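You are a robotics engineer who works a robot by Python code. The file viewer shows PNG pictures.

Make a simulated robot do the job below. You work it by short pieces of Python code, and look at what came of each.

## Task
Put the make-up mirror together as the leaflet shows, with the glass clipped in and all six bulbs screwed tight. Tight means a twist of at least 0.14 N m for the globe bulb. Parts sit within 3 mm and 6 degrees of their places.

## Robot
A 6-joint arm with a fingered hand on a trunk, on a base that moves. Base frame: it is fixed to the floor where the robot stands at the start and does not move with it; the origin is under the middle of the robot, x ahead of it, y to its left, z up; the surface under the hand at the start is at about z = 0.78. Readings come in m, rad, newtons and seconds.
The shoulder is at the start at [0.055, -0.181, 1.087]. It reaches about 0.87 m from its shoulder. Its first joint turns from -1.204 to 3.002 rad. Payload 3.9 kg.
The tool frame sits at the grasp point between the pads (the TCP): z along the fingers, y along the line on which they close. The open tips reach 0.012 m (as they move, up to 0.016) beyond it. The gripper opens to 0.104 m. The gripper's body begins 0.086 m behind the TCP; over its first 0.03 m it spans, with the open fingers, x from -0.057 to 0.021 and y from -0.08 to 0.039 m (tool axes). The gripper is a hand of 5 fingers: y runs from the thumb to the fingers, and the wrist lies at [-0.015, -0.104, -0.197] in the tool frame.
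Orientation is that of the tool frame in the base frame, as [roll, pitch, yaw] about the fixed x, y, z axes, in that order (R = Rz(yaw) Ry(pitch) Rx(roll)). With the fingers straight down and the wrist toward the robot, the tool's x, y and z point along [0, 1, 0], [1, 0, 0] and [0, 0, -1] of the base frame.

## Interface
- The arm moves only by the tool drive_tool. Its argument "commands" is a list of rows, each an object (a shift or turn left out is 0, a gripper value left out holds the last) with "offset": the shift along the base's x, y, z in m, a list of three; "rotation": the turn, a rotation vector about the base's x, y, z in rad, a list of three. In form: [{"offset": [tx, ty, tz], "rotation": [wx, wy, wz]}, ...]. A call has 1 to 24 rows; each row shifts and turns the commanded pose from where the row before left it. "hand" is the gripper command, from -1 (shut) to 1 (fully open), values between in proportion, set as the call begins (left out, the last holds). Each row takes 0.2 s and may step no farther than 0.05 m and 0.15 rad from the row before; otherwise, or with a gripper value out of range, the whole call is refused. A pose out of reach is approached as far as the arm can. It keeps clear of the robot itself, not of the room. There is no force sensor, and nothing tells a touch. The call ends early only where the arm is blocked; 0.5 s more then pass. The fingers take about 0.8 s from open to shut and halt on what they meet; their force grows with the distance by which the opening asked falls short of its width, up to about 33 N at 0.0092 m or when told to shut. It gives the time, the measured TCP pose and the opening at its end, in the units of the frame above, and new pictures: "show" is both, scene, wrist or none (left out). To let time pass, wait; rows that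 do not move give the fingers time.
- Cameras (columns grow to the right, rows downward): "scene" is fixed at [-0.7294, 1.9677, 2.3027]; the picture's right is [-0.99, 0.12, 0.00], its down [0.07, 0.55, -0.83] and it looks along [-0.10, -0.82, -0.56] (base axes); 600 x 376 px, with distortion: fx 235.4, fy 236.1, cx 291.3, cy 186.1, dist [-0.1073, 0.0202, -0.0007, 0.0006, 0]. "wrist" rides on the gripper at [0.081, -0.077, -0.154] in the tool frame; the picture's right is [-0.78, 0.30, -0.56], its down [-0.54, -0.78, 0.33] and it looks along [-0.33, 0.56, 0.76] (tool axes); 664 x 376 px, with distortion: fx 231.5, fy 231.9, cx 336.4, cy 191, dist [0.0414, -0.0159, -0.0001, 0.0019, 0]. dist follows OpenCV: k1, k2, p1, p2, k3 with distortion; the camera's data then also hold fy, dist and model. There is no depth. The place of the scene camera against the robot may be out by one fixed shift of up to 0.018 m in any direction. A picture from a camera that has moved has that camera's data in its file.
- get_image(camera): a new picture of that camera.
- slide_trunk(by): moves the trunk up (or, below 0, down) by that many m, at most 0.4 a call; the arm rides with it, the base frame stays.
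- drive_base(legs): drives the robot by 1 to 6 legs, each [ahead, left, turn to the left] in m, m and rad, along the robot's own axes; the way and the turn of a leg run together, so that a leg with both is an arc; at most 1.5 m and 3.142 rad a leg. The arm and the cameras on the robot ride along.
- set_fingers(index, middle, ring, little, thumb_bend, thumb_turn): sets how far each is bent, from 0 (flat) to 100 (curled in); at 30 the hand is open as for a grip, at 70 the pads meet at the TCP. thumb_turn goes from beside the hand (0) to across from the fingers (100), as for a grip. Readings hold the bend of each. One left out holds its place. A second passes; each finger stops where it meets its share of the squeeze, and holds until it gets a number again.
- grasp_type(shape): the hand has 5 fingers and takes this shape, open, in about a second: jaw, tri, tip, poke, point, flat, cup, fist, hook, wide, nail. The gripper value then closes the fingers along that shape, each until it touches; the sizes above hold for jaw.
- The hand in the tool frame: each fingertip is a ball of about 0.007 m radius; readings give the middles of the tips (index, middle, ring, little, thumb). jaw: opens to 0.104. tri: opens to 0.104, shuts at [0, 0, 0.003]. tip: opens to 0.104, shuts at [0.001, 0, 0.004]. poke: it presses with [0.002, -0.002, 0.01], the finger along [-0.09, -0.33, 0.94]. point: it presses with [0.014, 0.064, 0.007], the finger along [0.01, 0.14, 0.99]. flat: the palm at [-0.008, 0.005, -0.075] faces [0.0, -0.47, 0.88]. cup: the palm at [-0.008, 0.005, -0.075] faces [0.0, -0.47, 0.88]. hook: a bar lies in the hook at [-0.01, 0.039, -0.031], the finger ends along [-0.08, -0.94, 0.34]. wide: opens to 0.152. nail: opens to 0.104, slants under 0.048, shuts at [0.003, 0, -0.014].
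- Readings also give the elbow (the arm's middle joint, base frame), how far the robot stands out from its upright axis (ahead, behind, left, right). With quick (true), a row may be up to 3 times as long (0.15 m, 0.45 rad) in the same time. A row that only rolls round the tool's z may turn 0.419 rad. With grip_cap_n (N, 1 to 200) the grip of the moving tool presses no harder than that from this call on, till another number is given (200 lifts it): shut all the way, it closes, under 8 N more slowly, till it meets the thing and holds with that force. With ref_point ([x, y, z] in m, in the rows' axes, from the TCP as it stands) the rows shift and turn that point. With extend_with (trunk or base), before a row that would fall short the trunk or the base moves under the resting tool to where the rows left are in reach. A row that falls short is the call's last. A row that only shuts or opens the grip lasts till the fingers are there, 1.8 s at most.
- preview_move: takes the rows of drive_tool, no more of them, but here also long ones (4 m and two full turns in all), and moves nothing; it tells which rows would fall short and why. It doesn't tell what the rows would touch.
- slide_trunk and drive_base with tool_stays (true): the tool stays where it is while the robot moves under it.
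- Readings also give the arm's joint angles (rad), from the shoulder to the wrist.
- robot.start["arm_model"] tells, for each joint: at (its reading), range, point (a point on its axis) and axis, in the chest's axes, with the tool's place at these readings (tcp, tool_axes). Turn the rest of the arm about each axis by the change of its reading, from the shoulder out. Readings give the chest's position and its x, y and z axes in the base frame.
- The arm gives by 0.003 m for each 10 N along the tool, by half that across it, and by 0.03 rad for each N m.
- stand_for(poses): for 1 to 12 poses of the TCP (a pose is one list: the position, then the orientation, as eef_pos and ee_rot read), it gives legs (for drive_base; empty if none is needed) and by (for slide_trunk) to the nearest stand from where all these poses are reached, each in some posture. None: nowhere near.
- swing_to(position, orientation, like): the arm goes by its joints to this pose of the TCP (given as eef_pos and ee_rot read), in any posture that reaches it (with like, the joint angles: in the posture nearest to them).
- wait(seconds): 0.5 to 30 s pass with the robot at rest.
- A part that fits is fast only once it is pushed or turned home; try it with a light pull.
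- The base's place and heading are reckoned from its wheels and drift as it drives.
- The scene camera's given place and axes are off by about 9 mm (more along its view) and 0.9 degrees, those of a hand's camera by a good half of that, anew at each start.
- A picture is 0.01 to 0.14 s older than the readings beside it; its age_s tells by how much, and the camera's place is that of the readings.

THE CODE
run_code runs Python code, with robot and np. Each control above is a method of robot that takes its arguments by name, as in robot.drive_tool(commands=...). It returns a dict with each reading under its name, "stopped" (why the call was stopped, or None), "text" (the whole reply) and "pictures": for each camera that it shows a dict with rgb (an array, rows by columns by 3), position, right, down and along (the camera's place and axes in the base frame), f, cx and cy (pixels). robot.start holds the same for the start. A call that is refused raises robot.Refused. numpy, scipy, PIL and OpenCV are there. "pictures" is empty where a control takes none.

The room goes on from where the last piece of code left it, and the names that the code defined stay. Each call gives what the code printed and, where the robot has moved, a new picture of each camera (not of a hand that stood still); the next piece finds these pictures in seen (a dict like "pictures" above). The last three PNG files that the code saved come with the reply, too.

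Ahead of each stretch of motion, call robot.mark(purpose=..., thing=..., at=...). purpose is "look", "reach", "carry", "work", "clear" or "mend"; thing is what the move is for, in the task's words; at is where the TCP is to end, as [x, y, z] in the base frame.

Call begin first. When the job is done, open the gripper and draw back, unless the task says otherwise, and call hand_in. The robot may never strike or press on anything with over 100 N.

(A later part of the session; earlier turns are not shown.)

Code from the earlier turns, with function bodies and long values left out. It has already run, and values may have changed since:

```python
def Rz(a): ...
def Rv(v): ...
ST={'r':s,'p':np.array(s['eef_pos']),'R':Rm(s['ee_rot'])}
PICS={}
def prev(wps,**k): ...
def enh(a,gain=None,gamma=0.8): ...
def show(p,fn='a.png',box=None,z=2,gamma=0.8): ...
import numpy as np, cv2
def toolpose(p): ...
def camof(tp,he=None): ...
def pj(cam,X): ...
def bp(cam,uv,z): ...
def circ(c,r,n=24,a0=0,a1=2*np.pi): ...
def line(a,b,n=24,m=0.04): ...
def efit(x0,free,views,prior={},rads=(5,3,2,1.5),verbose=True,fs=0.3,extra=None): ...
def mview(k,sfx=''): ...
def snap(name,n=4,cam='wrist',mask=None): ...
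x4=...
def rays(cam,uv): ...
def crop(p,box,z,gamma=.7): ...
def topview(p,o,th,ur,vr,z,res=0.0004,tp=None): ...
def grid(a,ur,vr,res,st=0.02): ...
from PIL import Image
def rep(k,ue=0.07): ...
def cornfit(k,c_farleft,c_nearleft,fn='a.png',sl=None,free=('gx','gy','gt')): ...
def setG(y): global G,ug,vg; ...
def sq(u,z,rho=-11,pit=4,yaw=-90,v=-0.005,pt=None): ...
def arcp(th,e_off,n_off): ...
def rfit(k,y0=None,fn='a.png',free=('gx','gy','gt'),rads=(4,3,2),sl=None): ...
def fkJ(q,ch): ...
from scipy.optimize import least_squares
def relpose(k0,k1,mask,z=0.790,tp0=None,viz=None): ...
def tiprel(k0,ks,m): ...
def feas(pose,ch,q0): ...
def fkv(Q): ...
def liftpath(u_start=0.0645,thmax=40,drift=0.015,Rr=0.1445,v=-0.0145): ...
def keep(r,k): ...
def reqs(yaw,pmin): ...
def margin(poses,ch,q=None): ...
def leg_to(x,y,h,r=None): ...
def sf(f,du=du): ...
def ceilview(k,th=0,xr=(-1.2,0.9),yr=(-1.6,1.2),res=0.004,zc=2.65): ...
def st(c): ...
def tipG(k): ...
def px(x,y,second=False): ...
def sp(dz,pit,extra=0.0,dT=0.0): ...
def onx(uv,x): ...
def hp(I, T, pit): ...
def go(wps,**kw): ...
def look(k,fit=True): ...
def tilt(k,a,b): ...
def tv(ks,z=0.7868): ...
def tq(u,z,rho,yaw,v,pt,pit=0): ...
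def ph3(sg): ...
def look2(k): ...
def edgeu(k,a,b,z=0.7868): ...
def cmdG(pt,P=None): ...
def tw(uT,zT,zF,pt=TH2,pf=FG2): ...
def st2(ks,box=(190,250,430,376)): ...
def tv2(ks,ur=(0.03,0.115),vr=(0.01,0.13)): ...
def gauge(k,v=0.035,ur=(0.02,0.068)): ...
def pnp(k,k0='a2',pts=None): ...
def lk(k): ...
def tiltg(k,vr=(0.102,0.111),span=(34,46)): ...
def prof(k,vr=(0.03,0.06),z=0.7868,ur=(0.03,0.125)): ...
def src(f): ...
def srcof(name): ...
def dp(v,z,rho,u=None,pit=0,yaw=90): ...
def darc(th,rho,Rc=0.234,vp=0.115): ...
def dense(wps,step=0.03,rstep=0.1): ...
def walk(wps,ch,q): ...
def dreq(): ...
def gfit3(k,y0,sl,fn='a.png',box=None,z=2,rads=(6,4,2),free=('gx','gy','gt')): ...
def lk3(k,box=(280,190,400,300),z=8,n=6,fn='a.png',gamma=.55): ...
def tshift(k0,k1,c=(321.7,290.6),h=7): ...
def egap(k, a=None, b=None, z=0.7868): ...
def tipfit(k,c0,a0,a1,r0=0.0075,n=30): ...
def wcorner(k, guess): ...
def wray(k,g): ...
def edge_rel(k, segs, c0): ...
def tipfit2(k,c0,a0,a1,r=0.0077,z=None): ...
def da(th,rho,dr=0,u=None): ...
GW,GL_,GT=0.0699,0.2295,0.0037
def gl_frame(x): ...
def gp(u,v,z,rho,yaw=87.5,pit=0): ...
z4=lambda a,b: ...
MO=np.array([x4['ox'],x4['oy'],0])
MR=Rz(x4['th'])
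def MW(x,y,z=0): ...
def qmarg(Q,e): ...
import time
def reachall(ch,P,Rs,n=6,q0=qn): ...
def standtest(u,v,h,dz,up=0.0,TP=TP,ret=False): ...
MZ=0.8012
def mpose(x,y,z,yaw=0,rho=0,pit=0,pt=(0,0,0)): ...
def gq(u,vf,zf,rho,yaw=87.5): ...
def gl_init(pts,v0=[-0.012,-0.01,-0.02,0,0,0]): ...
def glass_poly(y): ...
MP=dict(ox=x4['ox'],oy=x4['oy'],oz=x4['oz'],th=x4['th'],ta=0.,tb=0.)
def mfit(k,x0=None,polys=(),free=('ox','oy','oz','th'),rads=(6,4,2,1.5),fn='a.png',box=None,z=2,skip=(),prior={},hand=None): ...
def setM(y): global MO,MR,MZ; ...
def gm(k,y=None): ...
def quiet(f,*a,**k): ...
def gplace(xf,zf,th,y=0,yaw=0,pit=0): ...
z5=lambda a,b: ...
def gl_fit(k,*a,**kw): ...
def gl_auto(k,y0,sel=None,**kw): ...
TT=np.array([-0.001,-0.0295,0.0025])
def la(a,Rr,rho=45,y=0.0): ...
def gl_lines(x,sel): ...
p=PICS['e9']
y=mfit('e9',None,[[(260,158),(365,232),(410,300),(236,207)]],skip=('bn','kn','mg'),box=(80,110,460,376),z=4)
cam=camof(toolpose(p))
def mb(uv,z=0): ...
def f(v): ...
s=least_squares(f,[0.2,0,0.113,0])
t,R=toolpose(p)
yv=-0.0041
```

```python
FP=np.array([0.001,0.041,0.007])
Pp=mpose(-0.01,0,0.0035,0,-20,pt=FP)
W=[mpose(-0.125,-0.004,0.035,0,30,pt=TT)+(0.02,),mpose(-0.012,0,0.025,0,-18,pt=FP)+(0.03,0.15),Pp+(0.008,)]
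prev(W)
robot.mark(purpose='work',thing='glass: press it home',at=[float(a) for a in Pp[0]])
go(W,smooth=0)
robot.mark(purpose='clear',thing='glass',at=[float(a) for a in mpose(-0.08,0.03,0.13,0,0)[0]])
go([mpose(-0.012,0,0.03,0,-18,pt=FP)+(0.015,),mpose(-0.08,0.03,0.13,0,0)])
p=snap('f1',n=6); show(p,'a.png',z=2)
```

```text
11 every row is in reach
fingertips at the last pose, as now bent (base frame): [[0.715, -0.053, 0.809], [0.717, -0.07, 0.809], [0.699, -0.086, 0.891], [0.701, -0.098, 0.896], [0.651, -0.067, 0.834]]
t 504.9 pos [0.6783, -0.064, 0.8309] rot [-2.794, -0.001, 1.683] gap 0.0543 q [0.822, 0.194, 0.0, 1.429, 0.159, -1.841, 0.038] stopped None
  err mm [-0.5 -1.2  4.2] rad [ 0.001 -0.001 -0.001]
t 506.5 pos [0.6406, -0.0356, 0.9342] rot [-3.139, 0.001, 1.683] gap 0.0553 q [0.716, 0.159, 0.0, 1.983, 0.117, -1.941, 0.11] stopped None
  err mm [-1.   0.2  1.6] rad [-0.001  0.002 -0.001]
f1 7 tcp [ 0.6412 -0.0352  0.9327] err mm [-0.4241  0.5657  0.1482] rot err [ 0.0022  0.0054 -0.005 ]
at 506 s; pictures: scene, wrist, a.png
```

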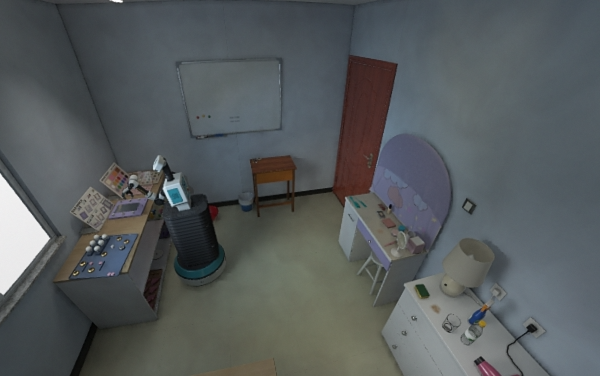

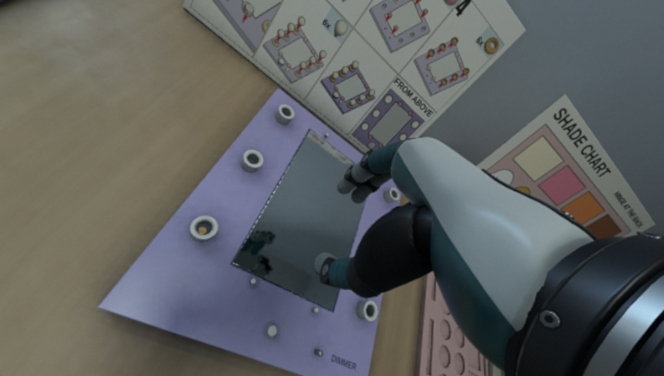

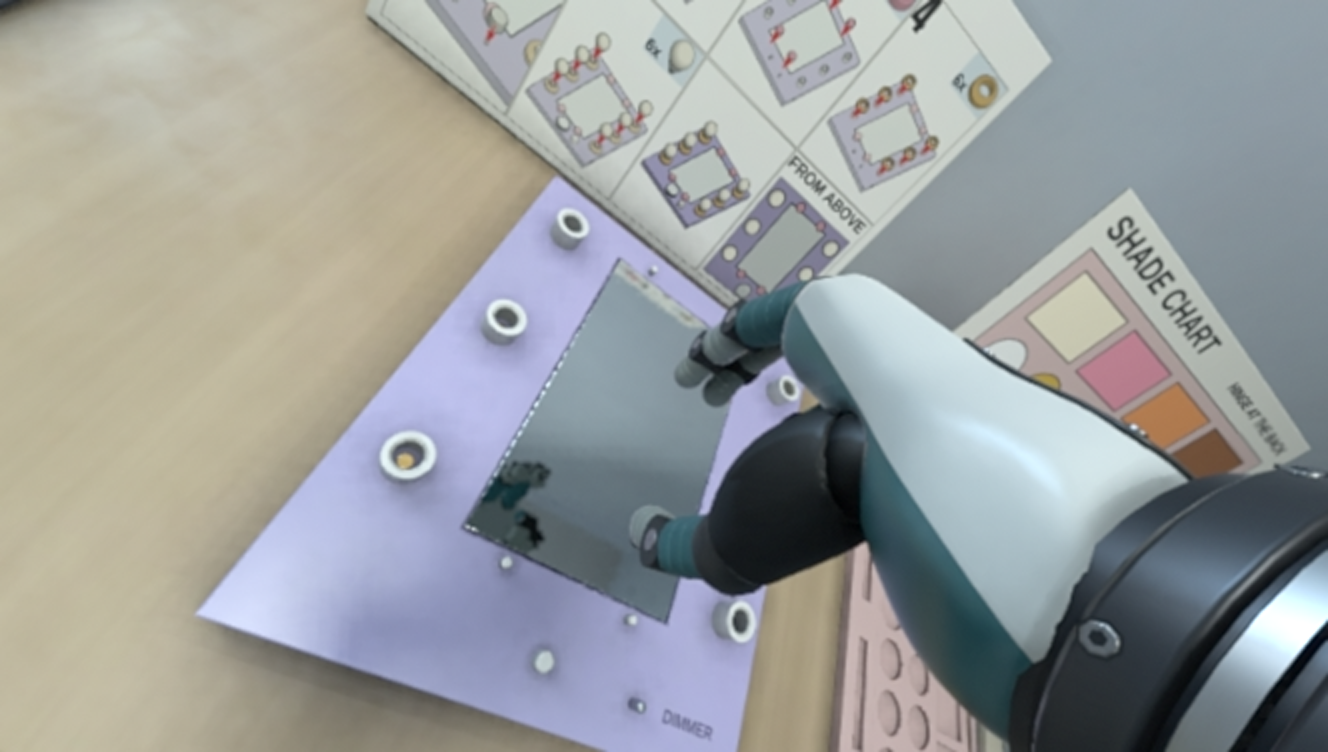

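```python
x5={k:float(v) for k,v in x4.items() if k in 'W xf xn rx ry sy sx sr sh hr hz px py pr ph mx mr mh kx ky kr kh h0 h1 h2 h3 h4 h5'.split()}
x5.update(xn=-0.181,mh=0.007,mx=-0.159,kh=0.012,kr=0.0022)
y=mfit('f1',None,[],skip=('bn','kn','mg'),fn=None); setM(y)
def trip(obs):
    A=[];b=[]
    for k,uv,yy in obs:
        cam=camof(toolpose(PICS[k])); R_=Rz(yy['th']); o=(cam[0]-[yy['ox'],yy['oy'],yy['oz']])@R_; d=rays(cam,[uv])[0]@R_; d/=np.linalg.norm(d); M_=np.eye(3)-np.outer(d,d); A.append(M_); b.append(M_@o)
    X=np.linalg.lstsq(np.vstack(A),np.concatenate(b),rcond=None)[0]; return (X*1000).round(1),(np.vstack(A)@X-np.concatenate(b)).round(4).max()
YM={'f1':y}
YM['e10']=quiet(mfit,'e10',None,[[(273,140),(375,200),(362,250),(315,266),(226,218)]],skip=('bn','kn','mg'),fn=None)
YM['e9']=quiet(mfit,'e9',None,[[(260,158),(365,232),(410,300),(236,207)]],skip=('bn','kn','mg'),fn=None)
Image.fromarray(np.hstack([crop(PICS['f1'],(240,270,340,370),7),crop(PICS['e10'],(305,270,405,370),7)])).save('a.png')
Image.fromarray(np.hstack([crop(PICS['e9'],(225,270,325,370),7),crop(PICS['e1'],(215,250,315,350),7)])).save('b.png')
```

```text
n 253 med|r| 0.088 rms 0.237
  ox=724.26(0.12) oy=-55.76(0.08) oz=801.35(0.18) th=111.42(0.69)
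at 506 s; pictures: a.png, b.png
```

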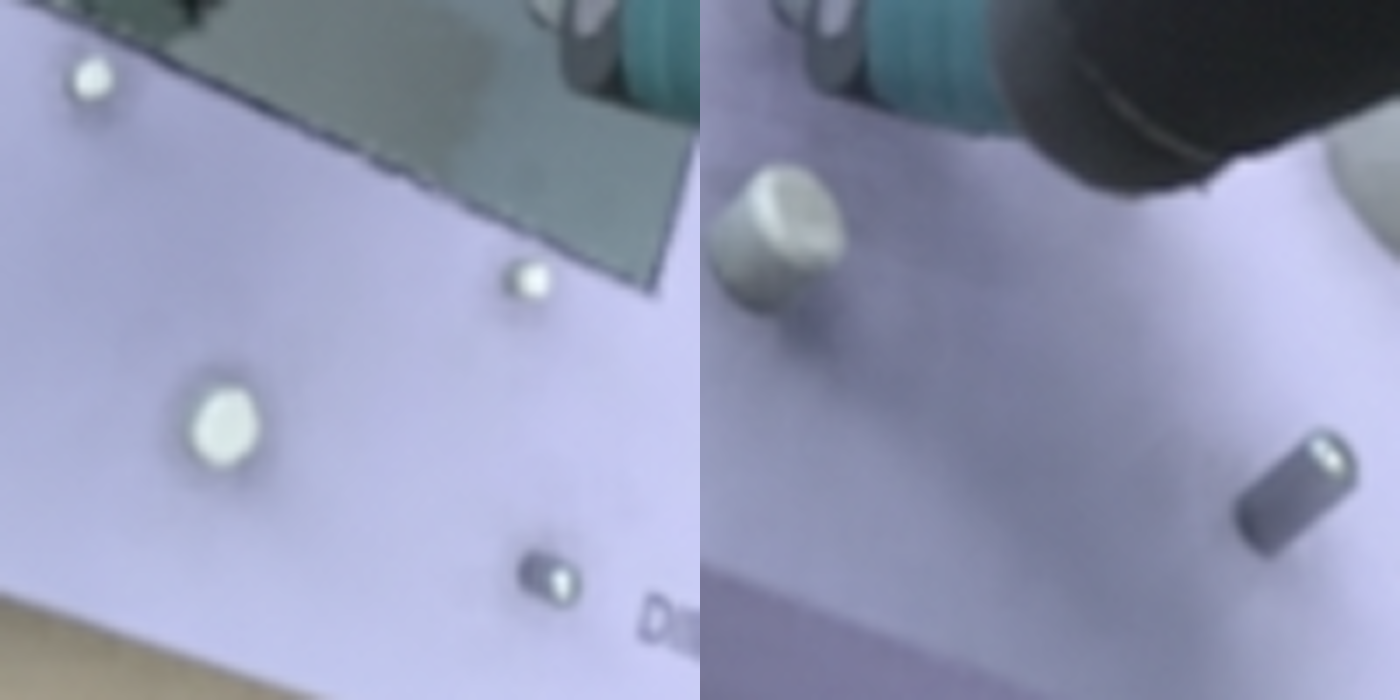

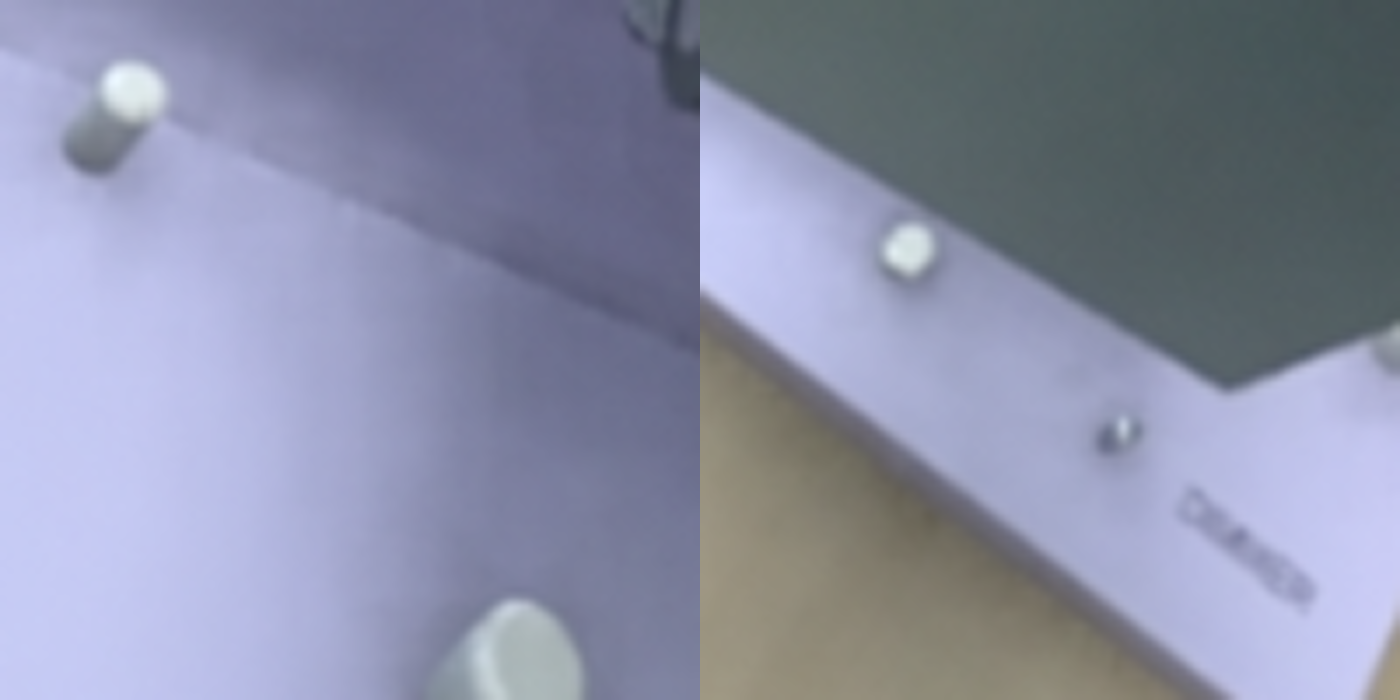

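```python
print('knob',trip([('f1',(319.8,352.9),YM['f1']),('e10',(394.1,334.9),YM['e10'])]))
print('mag',trip([('f1',(271.6,330.4),YM['f1']),('e10',(318.4,300.2),YM['e10']),('e9',(299.8,364.1),YM['e9'])]))
K_=trip([('f1',(319.8,352.9),YM['f1']),('e10',(394.1,334.9),YM['e10'])])[0]/1000
x5.update(kx=K_[0],ky=K_[1],kh=K_[2],kr=0.0027,mr=0.005)
def mcurves(x,pose,which='all'):
    ox,oy,oz,th=pose[:4]; R=Rz(th)
    if len(pose)>4: R=Rv([pose[4],pose[5],0])@R
    o=np.array([ox,oy,oz]); cs=[]
    def add(n,XT,**op): cs.append((n,XT[0]@R.T+o,XT[1]@R.T,op))
    W,xf,xn=x['W'],x['xf'],x['xn']
    add('bl',line([xn,W,0],[xf,W,0],36));add('bf',line([xf,W,0],[xf,-W,0]));add('br',line([xf,-W,0],[xn,-W,0],36));add('bn',line([xn,-W,0],[xn,W,0],36),rad=2.5)
    for i,sx in enumerate((-1,0,1)):
        for sy in(1,-1):
            add(f's{i}{sy}',circ([sx*x['sx'],sy*x['sy'],x['sh']],x['sr'],28),pol=-1)
            add(f'h{i}{sy}',circ([sx*x['sx'],sy*x['sy'],x['hz']],x['hr'],16),pol=1,w=.5,rad=2)
    for sx in(-1,1):
        for sy in(1,-1): add(f'p{sx}{sy}',circ([sx*x['px'],sy*x['py'],x['ph']],x['pr'],10),pol=-1,rad=3,w=.7)
    add('mg',circ([x['mx'],0,x['mh']],x['mr'],14),pol=-1,rad=3,w=.7); add('kn',circ([x['kx'],x['ky'],x['kh']],x['kr'],8),rad=1.5,w=.4)
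    return cs
VS=['m1','leaf1','e1','e2','e3','e5','e7','e9','e10','f1']; grp={'m1':'a','leaf1':'a','e1':'b'}
X=dict(x5); pr={}; free=[k for k in x5 if k not in('rx','ry','kx','ky','kh','kr')]
for s,v in dict(a=(x4['ox'],x4['oy'],x4['oz'],x4['th']),b=(0.7221,-0.0561,0.801,0.1144),c=(0.7238,-0.0552,0.8016,0.113)).items():
    for n_,a in zip(('ox','oy','oz','th'),v): X[n_+s]=float(a); free.append(n_+s)
for k in VS:
    y=YM.get(k) or quiet(mfit,k,dict(MP,**{n_:X[n_+grp.get(k,'c')] for n_ in ('ox','oy','oz','th')}),[],skip=('bn','kn','mg'),fn=None) if False else None
    for i in range(6): X[f'{k}_{i}']=float(x4.get(f'{k}_{i}',0.)); free.append(f'{k}_{i}'); pr[f'{k}_{i}']=(0,0.0012 if i<3 else 0.003)
for i in range(6): pr['h%d'%i]=(0,0.004 if i<3 else 0.008)
views=[mview(k,grp.get(k,'c')) for k in VS]
print([('mask' in PICS[k]) for k in VS]); t0=time.time()
X5=efit(X,free,views,prior=pr,rads=(3,2,1.5),verbose=False); print(time.time()-t0)
print({k:round(X5[k]*1000,2) for k in X5 if '_' not in k})
for k in VS: print(k,np.round([X5[f'{k}_{i}']*1000 for i in range(6)],1),np.median(np.abs(np.concatenate([r for n,c,r in efit.rr if n==k]))).round(3))
```

```text
knob (array([-161.7,  -61.6,   11.4]), np.float64(0.0))
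mag (array([-158.6,    0.6,    7.3]), np.float64(0.0002))
[True, True, True, True, True, True, True, True, True, True]
52.50612425804138
{'W': np.float64(144.75), 'xf': np.float64(144.76), 'xn': np.float64(-163.93), 'rx': 116.0, 'ry': 71.5, 'sy': np.float64(113.81), 'sx': np.float64(97.77), 'sr': np.float64(11.94), 'sh': np.float64(17.7), 'hr': np.float64(7.05), 'hz': np.float64(16.55), 'px': np.float64(122.75), 'py': np.float64(42.09), 'pr': np.float64(2.52), 'ph': np.float64(6.93), 'mx': np.float64(-157.32), 'mr': np.float64(4.7), 'mh': np.float64(6.61), 'kx': np.float64(-161.7), 'ky': np.float64(-61.6), 'kr': 2.7, 'kh': np.float64(11.4), 'h0': np.float64(-1.96), 'h1': np.float64(-1.5), 'h2': np.float64(2.57), 'h3': np.float64(8.44), 'h4': np.float64(4.23), 'h5': np.float64(-0.41), 'oxa': np.float64(716.82), 'oya': np.float64(-61.51), 'oza': np.float64(803.5), 'tha': np.float64(98.96), 'oxb': np.float64(721.48), 'oyb': np.float64(-57.2), 'ozb': np.float64(803.89), 'thb': np.float64(113.2), 'oxc': np.float64(722.94), 'oyc': np.float64(-56.26), 'ozc': np.float64(803.62), 'thc': np.float64(112.05)}
m1 [-0.4 -0.2  0.3  0.9  0.5  0.5] 0.105
leaf1 [ 0.4  0.2 -0.3  0.4 -0.4 -0.6] 0.068
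e1 [ 0.   0.   0.   1.6 -1.7 -0. ] 0.079
e2 [ 1.6  0.6  0.  -0.3 -0.3  0.8] 0.071
e3 [-0.6 -0.2 -0.4 -2.   1.4 -0.1] 0.071
e5 [-0.3 -0.1 -0.1 -0.1 -0.5 -1.2] 0.114
e7 [-0.   0.2  0.4  0.2  0.5 -1.5] 0.082
e9 [ 0.9 -0.7 -0.3  0.2  1.   0.9] 0.244
e10 [-0.5 -0.1  0.4  0.8  0.4 -1.1] 0.238
f1 [-0.7  0.3  0.1  1.   0.3  1.8] 0.098
at 506 s; pictures: none, as the robot has not moved
```

```python
import inspect
ps=snap('sc20',6,cam='scene'); pw=snap('w_now',4)
show(ps,'a.png',box=(200,90,400,250),z=6)
show(pw,'b.png',z=2)
show(ps,'c.png',z=2)
```

```text
w_now 5 tcp [ 0.6412 -0.0352  0.9327] err mm [-0.4241  0.5657  0.1482] rot err [ 0.0022  0.0054 -0.005 ]
at 506 s; pictures: a.png, b.png, c.png
```

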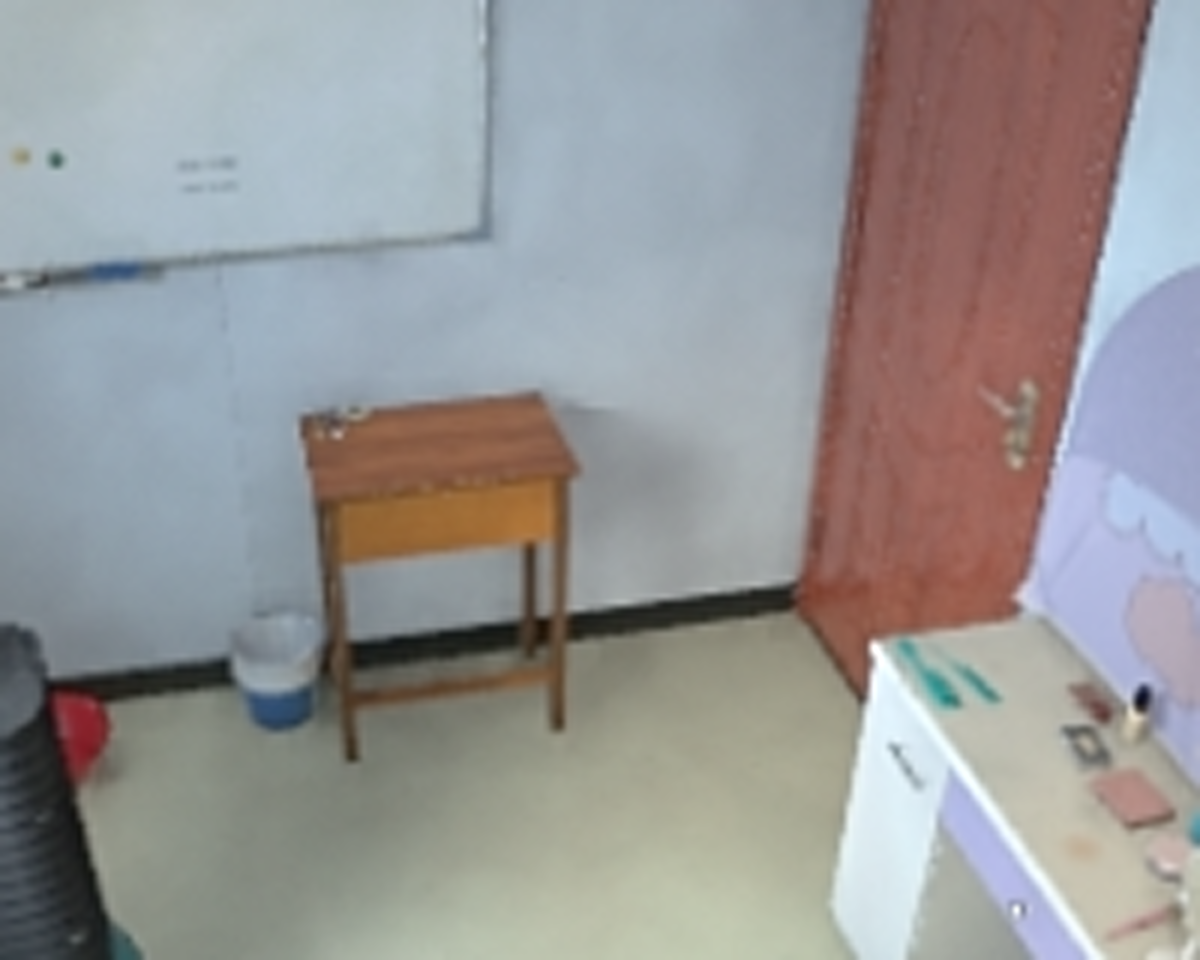

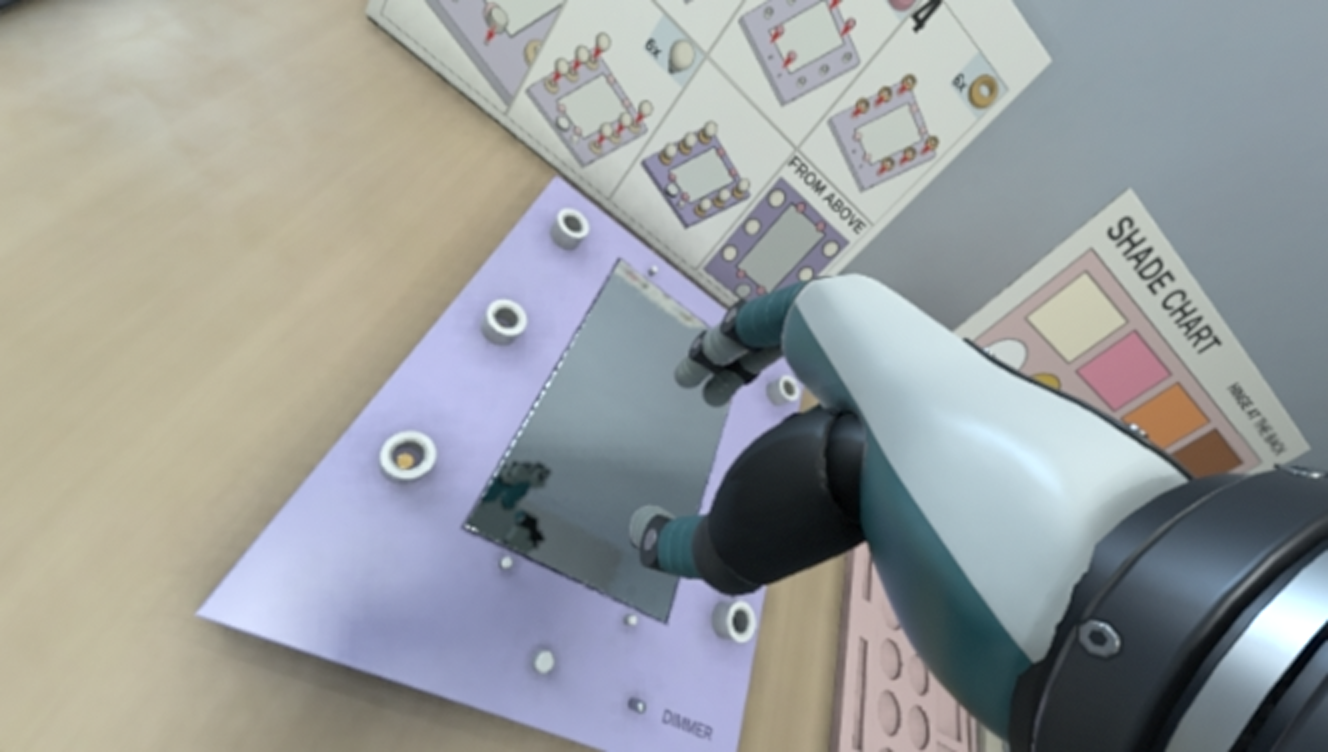

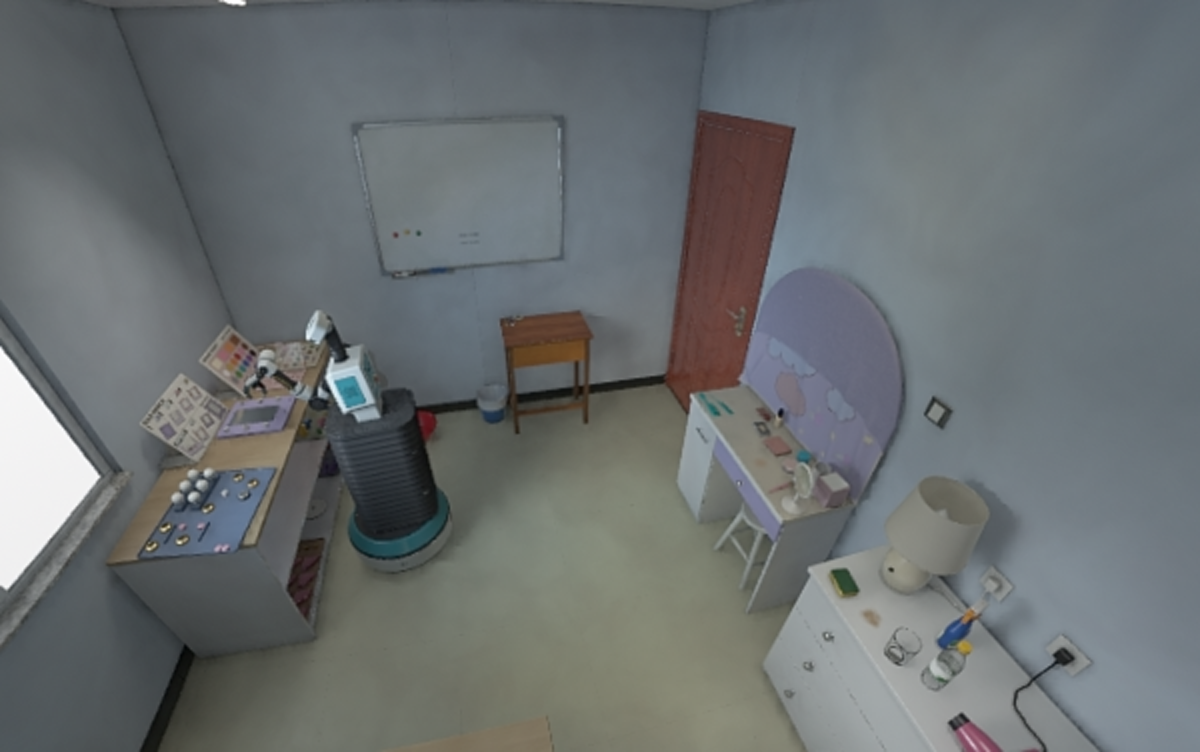

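```python
import io,contextlib
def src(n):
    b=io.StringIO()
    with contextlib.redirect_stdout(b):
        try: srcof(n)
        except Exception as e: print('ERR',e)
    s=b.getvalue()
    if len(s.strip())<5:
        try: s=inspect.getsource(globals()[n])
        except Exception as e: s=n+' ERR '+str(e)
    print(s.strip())
for n in ['_go','mpose','MW','mfit','setM','walk','reachall','standtest','qmarg','dense','camT','quiet','trip']: src(n)
s0=robot.start['pictures']['scene']
a=crop(dict(rgb=s0['rgb'].astype(np.float32)),(45,195,165,295),6); b=crop(ps,(45,195,165,295),6)
Image.fromarray(np.hstack([a,b])).save('a.png')
```

```text
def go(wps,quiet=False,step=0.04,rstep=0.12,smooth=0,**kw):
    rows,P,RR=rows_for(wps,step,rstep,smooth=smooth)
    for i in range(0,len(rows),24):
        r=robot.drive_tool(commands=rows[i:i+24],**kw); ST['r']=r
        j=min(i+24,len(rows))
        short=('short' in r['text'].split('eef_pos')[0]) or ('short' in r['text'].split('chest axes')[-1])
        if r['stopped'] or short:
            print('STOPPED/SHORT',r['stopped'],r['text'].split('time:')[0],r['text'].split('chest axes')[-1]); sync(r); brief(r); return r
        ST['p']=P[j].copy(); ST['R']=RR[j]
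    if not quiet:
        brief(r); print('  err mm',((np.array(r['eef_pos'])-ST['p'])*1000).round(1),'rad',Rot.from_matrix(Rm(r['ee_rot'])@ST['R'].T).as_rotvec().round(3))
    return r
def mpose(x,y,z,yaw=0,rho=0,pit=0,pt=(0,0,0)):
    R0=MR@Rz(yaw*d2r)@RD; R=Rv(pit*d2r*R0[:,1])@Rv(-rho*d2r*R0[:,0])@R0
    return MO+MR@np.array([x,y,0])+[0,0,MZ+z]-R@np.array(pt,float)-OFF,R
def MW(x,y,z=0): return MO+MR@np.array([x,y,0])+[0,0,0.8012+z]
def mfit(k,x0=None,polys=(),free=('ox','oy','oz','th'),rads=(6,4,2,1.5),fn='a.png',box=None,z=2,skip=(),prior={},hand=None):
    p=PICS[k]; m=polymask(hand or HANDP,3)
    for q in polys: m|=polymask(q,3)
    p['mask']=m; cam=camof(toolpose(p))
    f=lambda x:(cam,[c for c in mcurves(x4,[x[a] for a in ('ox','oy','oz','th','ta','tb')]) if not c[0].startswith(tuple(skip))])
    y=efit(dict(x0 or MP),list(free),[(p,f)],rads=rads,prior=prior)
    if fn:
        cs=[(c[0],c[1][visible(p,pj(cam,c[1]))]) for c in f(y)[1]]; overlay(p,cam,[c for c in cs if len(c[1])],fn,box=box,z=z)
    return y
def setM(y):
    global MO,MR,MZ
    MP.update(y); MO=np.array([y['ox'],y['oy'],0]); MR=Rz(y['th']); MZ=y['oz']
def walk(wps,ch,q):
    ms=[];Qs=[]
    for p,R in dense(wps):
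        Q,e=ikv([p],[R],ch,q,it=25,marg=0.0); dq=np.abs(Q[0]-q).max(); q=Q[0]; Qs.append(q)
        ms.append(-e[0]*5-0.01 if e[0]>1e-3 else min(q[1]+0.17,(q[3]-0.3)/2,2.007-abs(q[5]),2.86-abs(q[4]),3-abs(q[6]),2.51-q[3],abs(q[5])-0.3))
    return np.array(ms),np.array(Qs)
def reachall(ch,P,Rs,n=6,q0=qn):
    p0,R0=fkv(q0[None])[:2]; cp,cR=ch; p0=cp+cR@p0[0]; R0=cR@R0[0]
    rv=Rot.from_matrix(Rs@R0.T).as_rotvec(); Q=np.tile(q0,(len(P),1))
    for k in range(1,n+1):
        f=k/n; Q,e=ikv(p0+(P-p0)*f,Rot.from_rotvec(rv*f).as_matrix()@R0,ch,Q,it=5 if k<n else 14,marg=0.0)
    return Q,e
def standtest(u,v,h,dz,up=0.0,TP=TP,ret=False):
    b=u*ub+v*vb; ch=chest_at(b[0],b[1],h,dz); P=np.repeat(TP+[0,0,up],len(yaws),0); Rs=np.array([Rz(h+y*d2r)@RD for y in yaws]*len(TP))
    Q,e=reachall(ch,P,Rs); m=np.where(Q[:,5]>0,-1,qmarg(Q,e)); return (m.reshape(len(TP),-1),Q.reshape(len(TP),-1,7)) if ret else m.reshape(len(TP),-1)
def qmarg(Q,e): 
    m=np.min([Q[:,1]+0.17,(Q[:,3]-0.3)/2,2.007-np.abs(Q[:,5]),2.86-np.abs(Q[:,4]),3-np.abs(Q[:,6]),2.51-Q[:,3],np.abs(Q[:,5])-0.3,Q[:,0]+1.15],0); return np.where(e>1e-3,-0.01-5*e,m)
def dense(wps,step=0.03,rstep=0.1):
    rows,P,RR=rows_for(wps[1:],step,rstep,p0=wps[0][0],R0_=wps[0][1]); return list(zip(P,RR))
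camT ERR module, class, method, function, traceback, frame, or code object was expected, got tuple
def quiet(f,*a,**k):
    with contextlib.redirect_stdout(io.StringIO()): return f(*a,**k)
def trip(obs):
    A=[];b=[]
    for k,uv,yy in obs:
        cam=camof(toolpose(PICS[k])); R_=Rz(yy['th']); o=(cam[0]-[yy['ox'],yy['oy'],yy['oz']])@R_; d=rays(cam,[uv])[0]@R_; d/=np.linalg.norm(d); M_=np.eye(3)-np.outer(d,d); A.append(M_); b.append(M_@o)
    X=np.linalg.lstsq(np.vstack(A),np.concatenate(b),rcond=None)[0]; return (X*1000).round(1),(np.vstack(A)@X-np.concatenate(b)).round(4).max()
at 506 s; pictures: a.png
```

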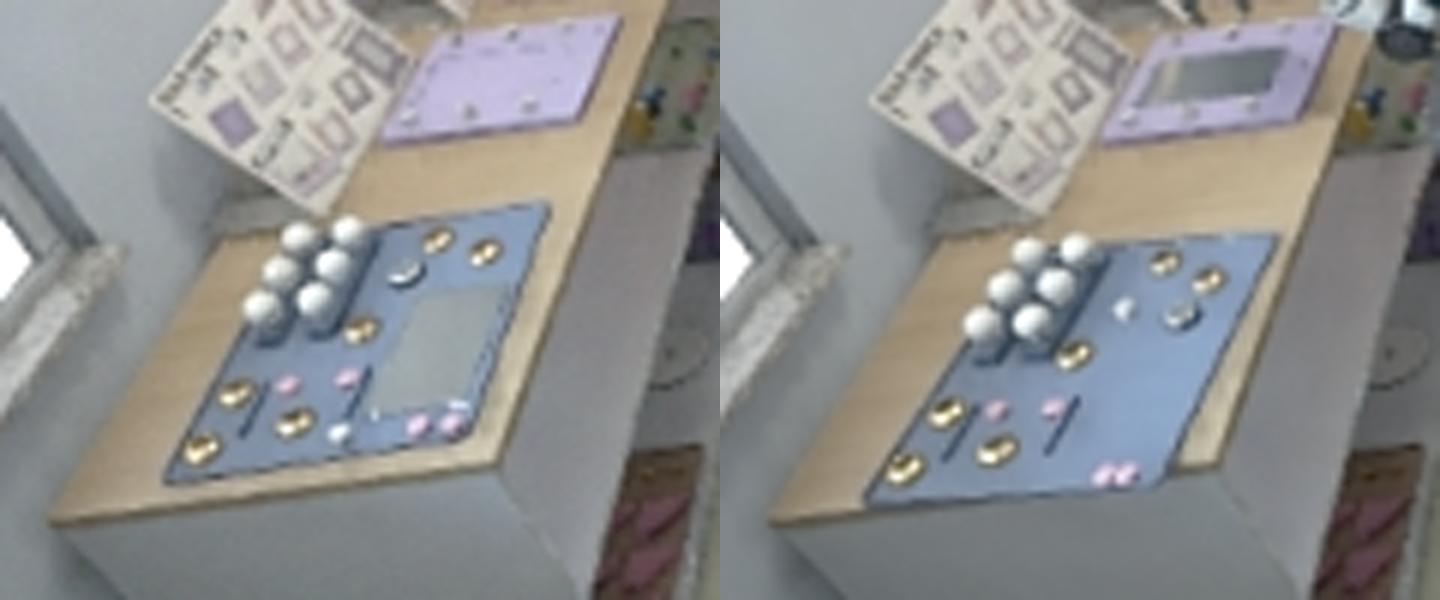

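```python
def bps(p,uv,z):
    K=np.array([[235.4,0,291.3],[0,236.1,186.1],[0,0,1]]); D=np.array([-0.1073,0.0202,-0.0007,0.0006,0])
    n=cv2.undistortPointsIter(np.array(uv,float).reshape(-1,1,2),K,D,None,None,(3,100,1e-10))[:,0]
    Rr=np.array([p['right'],p['down'],p['along']]); d=np.c_[n,np.ones(len(n))]@Rr; c=np.array(p['position']); return c+d*((z-c[2])/d[:,2])[:,None]
cv=lambda q:(np.array(q,float)+.5)/6-.5+[45,195]
A0=bps(s0,cv([(163,483),(470,441),(551,203)]),0.79); A1=bps(s0,cv([(143,503),(445,486),(561,234)]),0.79)
print(A0,A1,A1-A0)
print('bench corners',bps(s0,cv([(52,520),(497,462)]),0.78))
print('r2 r1 r3 r5 r4 r6',bps(s0,cv([(483,251),(437,240),(360,329),(295,422),(236,393),(201,447)]),0.793))
print('now',bps(s0,cv([(490,280),(444,261),(355,354),(277,449),(226,411),(185,466)]),0.793))
print('c3 c4 c2 c1',bps(s0,cv([(384,474),(407,473),(333,407),(276,409)]),0.793))
ks=sorted(PICS,key=lambda k:PICS[k]['r']['time'] if 'r' in PICS[k] else 0)
print([(k,PICS[k]['r']['time']) for k in ks[-90:] if 'r' in PICS[k]])
```

```text
[[0.8707 0.7702 0.79  ]
 [0.4647 0.7271 0.79  ]
 [0.5353 0.2659 0.79  ]] [[0.8796 0.8007 0.79  ]
 [0.4679 0.7978 0.79  ]
 [0.4903 0.3384 0.79  ]] [[ 0.0089  0.0305  0.    ]
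 [ 0.0031  0.0707  0.    ]
 [-0.045   0.0725  0.    ]]
bench corners [[1.0033 0.8124 0.78  ]
 [0.4196 0.7561 0.78  ]]
r2 r1 r3 r5 r4 r6 [[0.6004 0.3685 0.793 ]
 [0.688  0.3378 0.793 ]
 [0.7226 0.5156 0.793 ]
 [0.7325 0.6814 0.793 ]
 [0.8507 0.6243 0.793 ]
 [0.848  0.7161 0.793 ]]
now [[0.562  0.4315 0.793 ]
 [0.6548 0.3851 0.793 ]
 [0.7059 0.5636 0.793 ]
 [0.7341 0.726  0.793 ]
 [0.8472 0.6558 0.793 ]
 [0.8525 0.7466 0.793 ]]
c3 c4 c2 c1 [[0.5593 0.776  0.793 ]
 [0.5278 0.7763 0.793 ]
 [0.6897 0.6586 0.793 ]
 [0.7735 0.6568 0.793 ]]
[('q11', 274.6), ('r1', 279.5), ('r2', 280.5), ('r3', 282.2), ('r4', 286.8), ('r5', 289.2), ('s_r5', 289.2), ('r6', 299.4), ('r7', 302.5), ('r8', 304.0), ('r9', 309.3), ('r10', 309.3), ('t1', 317.8), ('t2', 319.3), ('t3', 321.4), ('t4', 323.3), ('t5', 325.6), ('t6', 327.9), ('t7', 329.0), ('t8', 329.7), ('t9', 330.4), ('u1', 331.5), ('v1', 339.6), ('v2', 346.0), ('v3', 350.2), ('v4', 356.5), ('v5', 361.5), ('v6', 366.9), ('x1', 374.9), ('x2', 377.2), ('x3', 378.3), ('x4p', 379.8), ('y1', 383.2), ('y2', 384.0), ('y3', 385.2), ('y4', 385.9), ('y5', 387.4), ('y6', 388.4), ('z1', 391.0), ('z2', 393.5), ('z3', 395.1), ('z4', 396.1), ('a1', 401.1), ('a2', 403.4), ('a3', 405.3), ('a4', 406.1), ('a5', 407.7), ('a6', 408.8), ('b1', 412.1), ('b2', 414.4), ('b3', 416.0), ('b4', 416.8), ('q0', 416.8), ('q0s', 416.8), ('c1', 420.3), ('c2', 428.7), ('c3', 432.8), ('c4', 433.9), ('c5', 434.3), ('c6', 435.4), ('c7', 436.9), ('c8', 438.6), ('d1', 441.5), ('d2', 443.5), ('d3', 445.0), ('d4', 447.3), ('d5', 449.6), ('d6', 452.5), ('d7', 454.6), ('d8', 456.2), ('d9', 459.4), ('d10', 463.2), ('d11', 464.2), ('d12', 467.2), ('d13', 472.0), ('d14', 473.2), ('d15', 475.2), ('e1', 480.0), ('e2', 485.6), ('e3', 487.9), ('e4', 489.6), ('e5', 490.7), ('e6', 491.7), ('e7',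 493.4), ('e8', 495.0), ('e9', 498.8), ('e10', 502.2), ('f1', 506.5), ('sc20', 506.5), ('w_now', 506.5)]
at 506 s; pictures: none, as the robot has not moved
```

```python
def sheet(keys,fn,cols=3,z=0.75):
    ims=[]
    for k in keys:
        a=cv2.resize(enh(PICS[k]['rgb'],gamma=.7),None,fx=z,fy=z,interpolation=cv2.INTER_AREA).copy(); cv2.putText(a,k,(5,20),0,0.7,(255,0,0),2); ims.append(a)
    while len(ims)%cols: ims.append(ims[0]*0)
    Image.fromarray(np.vstack([np.hstack(ims[i:i+cols]) for i in range(0,len(ims),cols)])).save(fn)
sheet(['c1','c2','b1','a1','z1','y1','x1','v1','v3','t1','r9','r6'],'a.png')
show(PICS['leaf1'],'b.png',z=2) if PICS['leaf1']['rgb'].shape[1]<700 else show(PICS['leaf1'],'b.png',z=1)
```

```text
at 506 s; pictures: a.png, b.png
```

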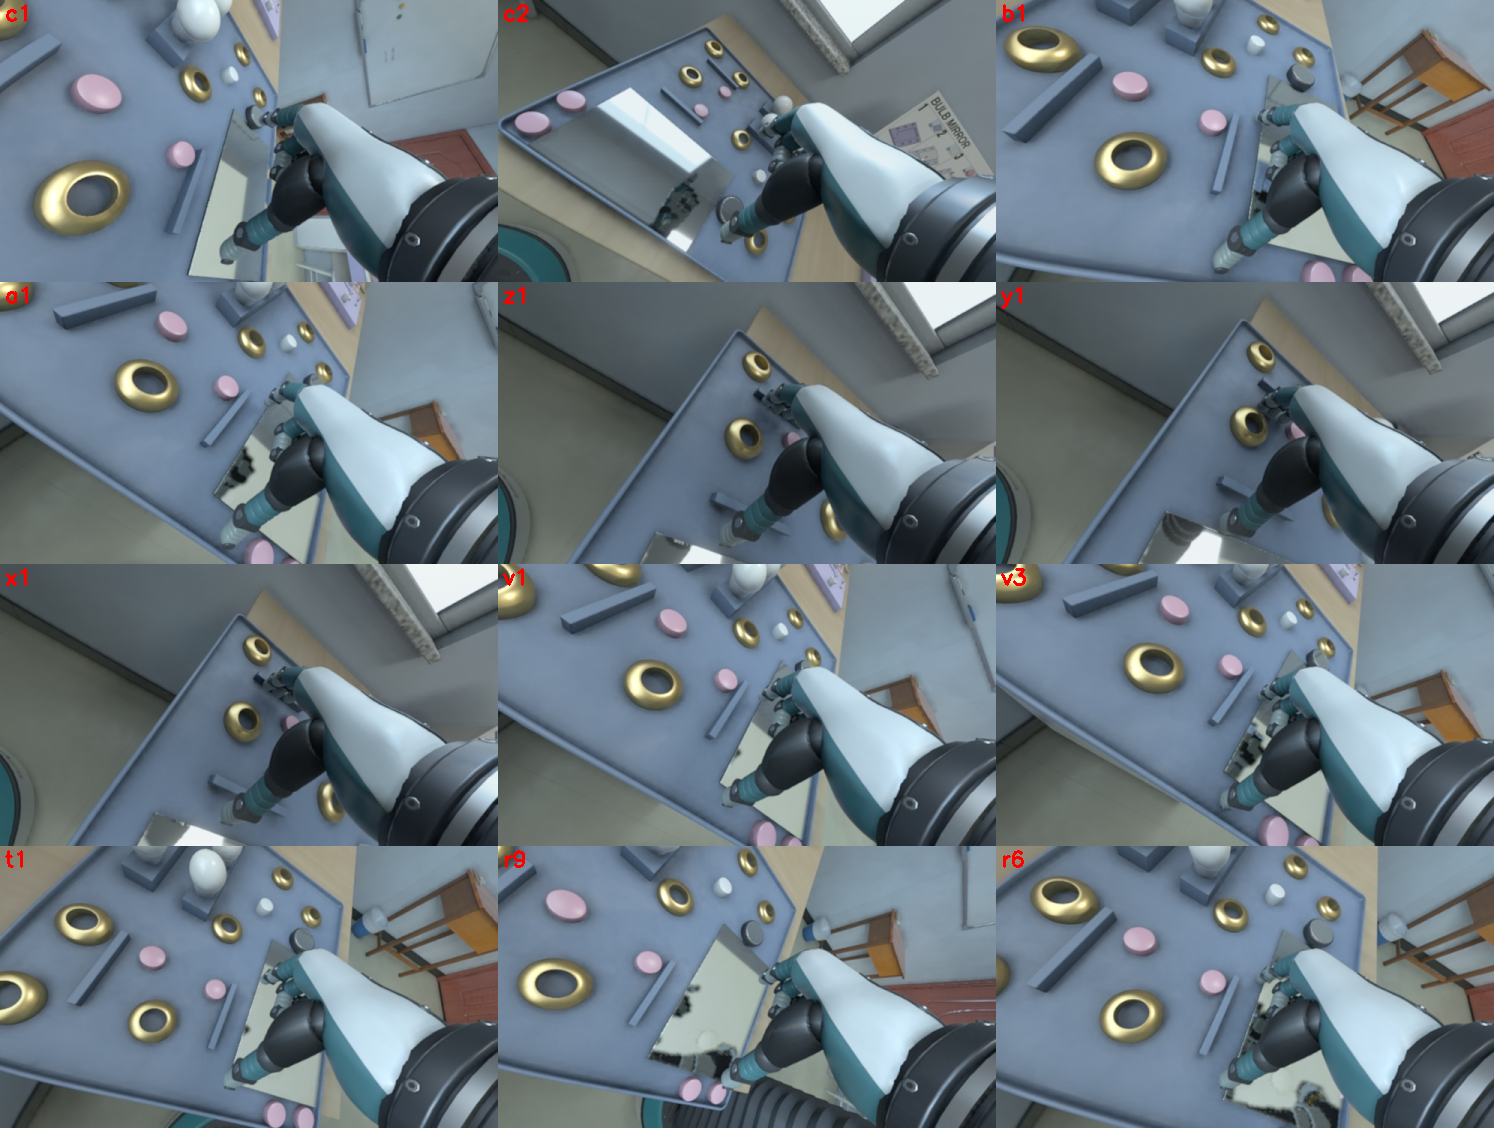

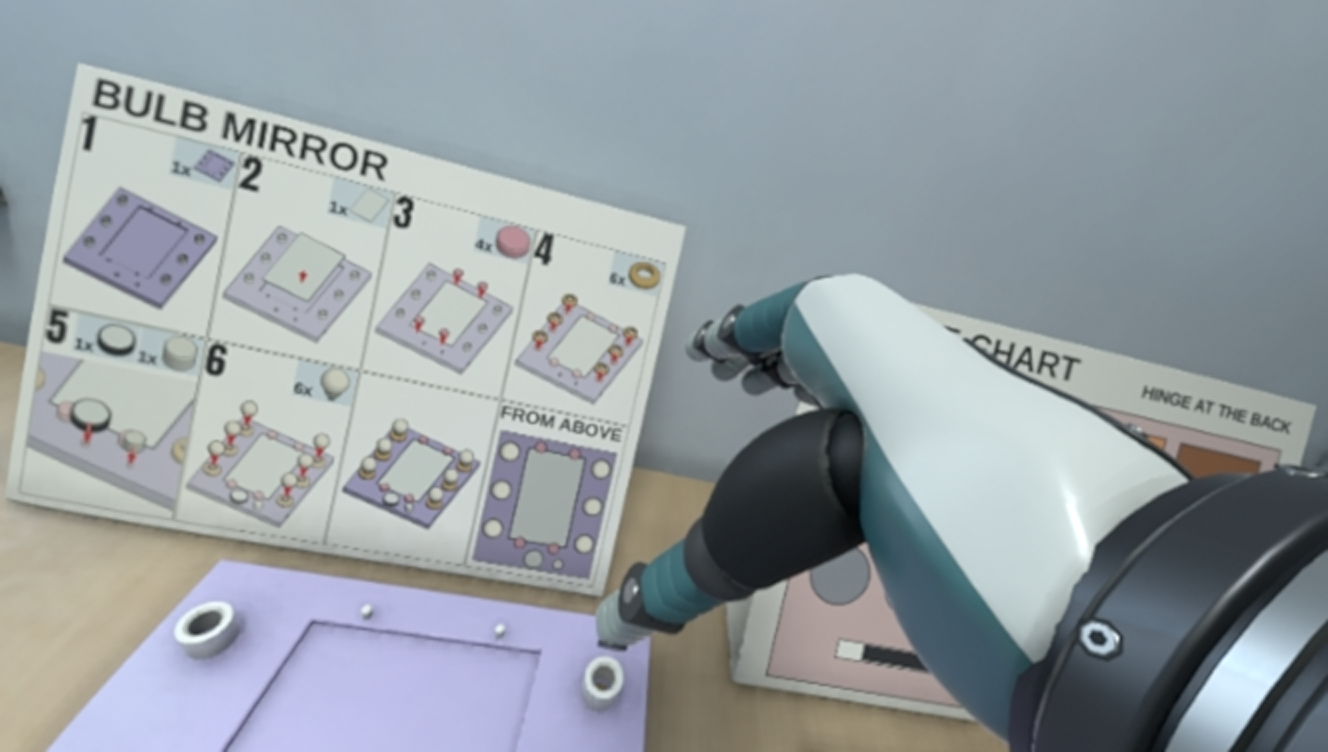

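```python
sheet(['c2','c3','c5','c8','d1','d3','d5','d8','d10','d12','d13','d15'],'a.png')
```

```text
at 506 s; pictures: a.png
```

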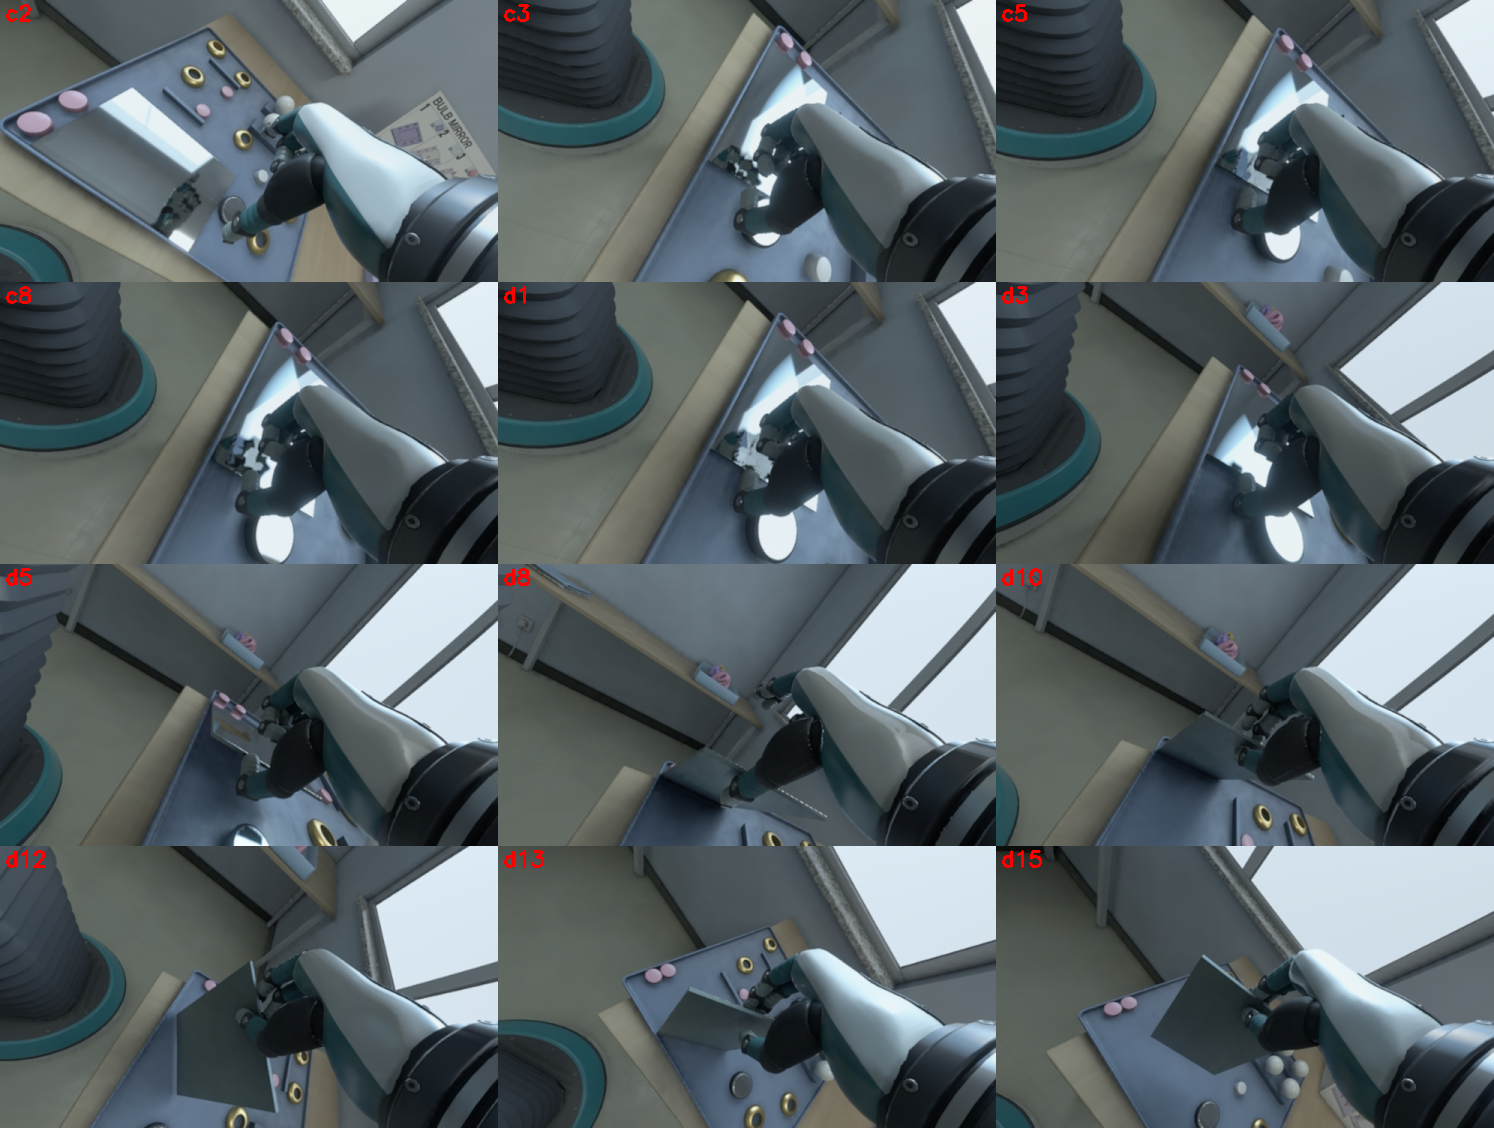

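```python
for k in ['d13','d14','d15']:
    p=PICS[k]; print(k,p['r']['robot x, y, heading'],toolpose(p)[0])
ur=(0.38,0.90); vr=(0.25,0.82)
ims=[grid(topview(PICS[k],(0,0),0,ur,vr,0.7925,res=0.0007),ur,vr,0.0007,0.05) for k in ['d13','d15']]
Image.fromarray(np.hstack(ims)).save('a.png')
ur=(0.40,0.58); vr=(0.66,0.82)
ims=[grid(topview(PICS[k],(0,0),0,ur,vr,0.7935,res=0.0003),ur,vr,0.0003,0.02) for k in ['d13','d14','d15']]
Image.fromarray(np.hstack(ims)).save('b.png')
```

```text
d13 [-0.0164, 0.7021, 0.41] [0.5137 0.6292 0.9915]
d14 [-0.0163, 0.7021, 0.41] [0.5137 0.6294 0.9921]
d15 [-0.0164, 0.7021, 0.41] [0.5256 0.6098 1.052 ]
at 506 s; pictures: a.png, b.png
```

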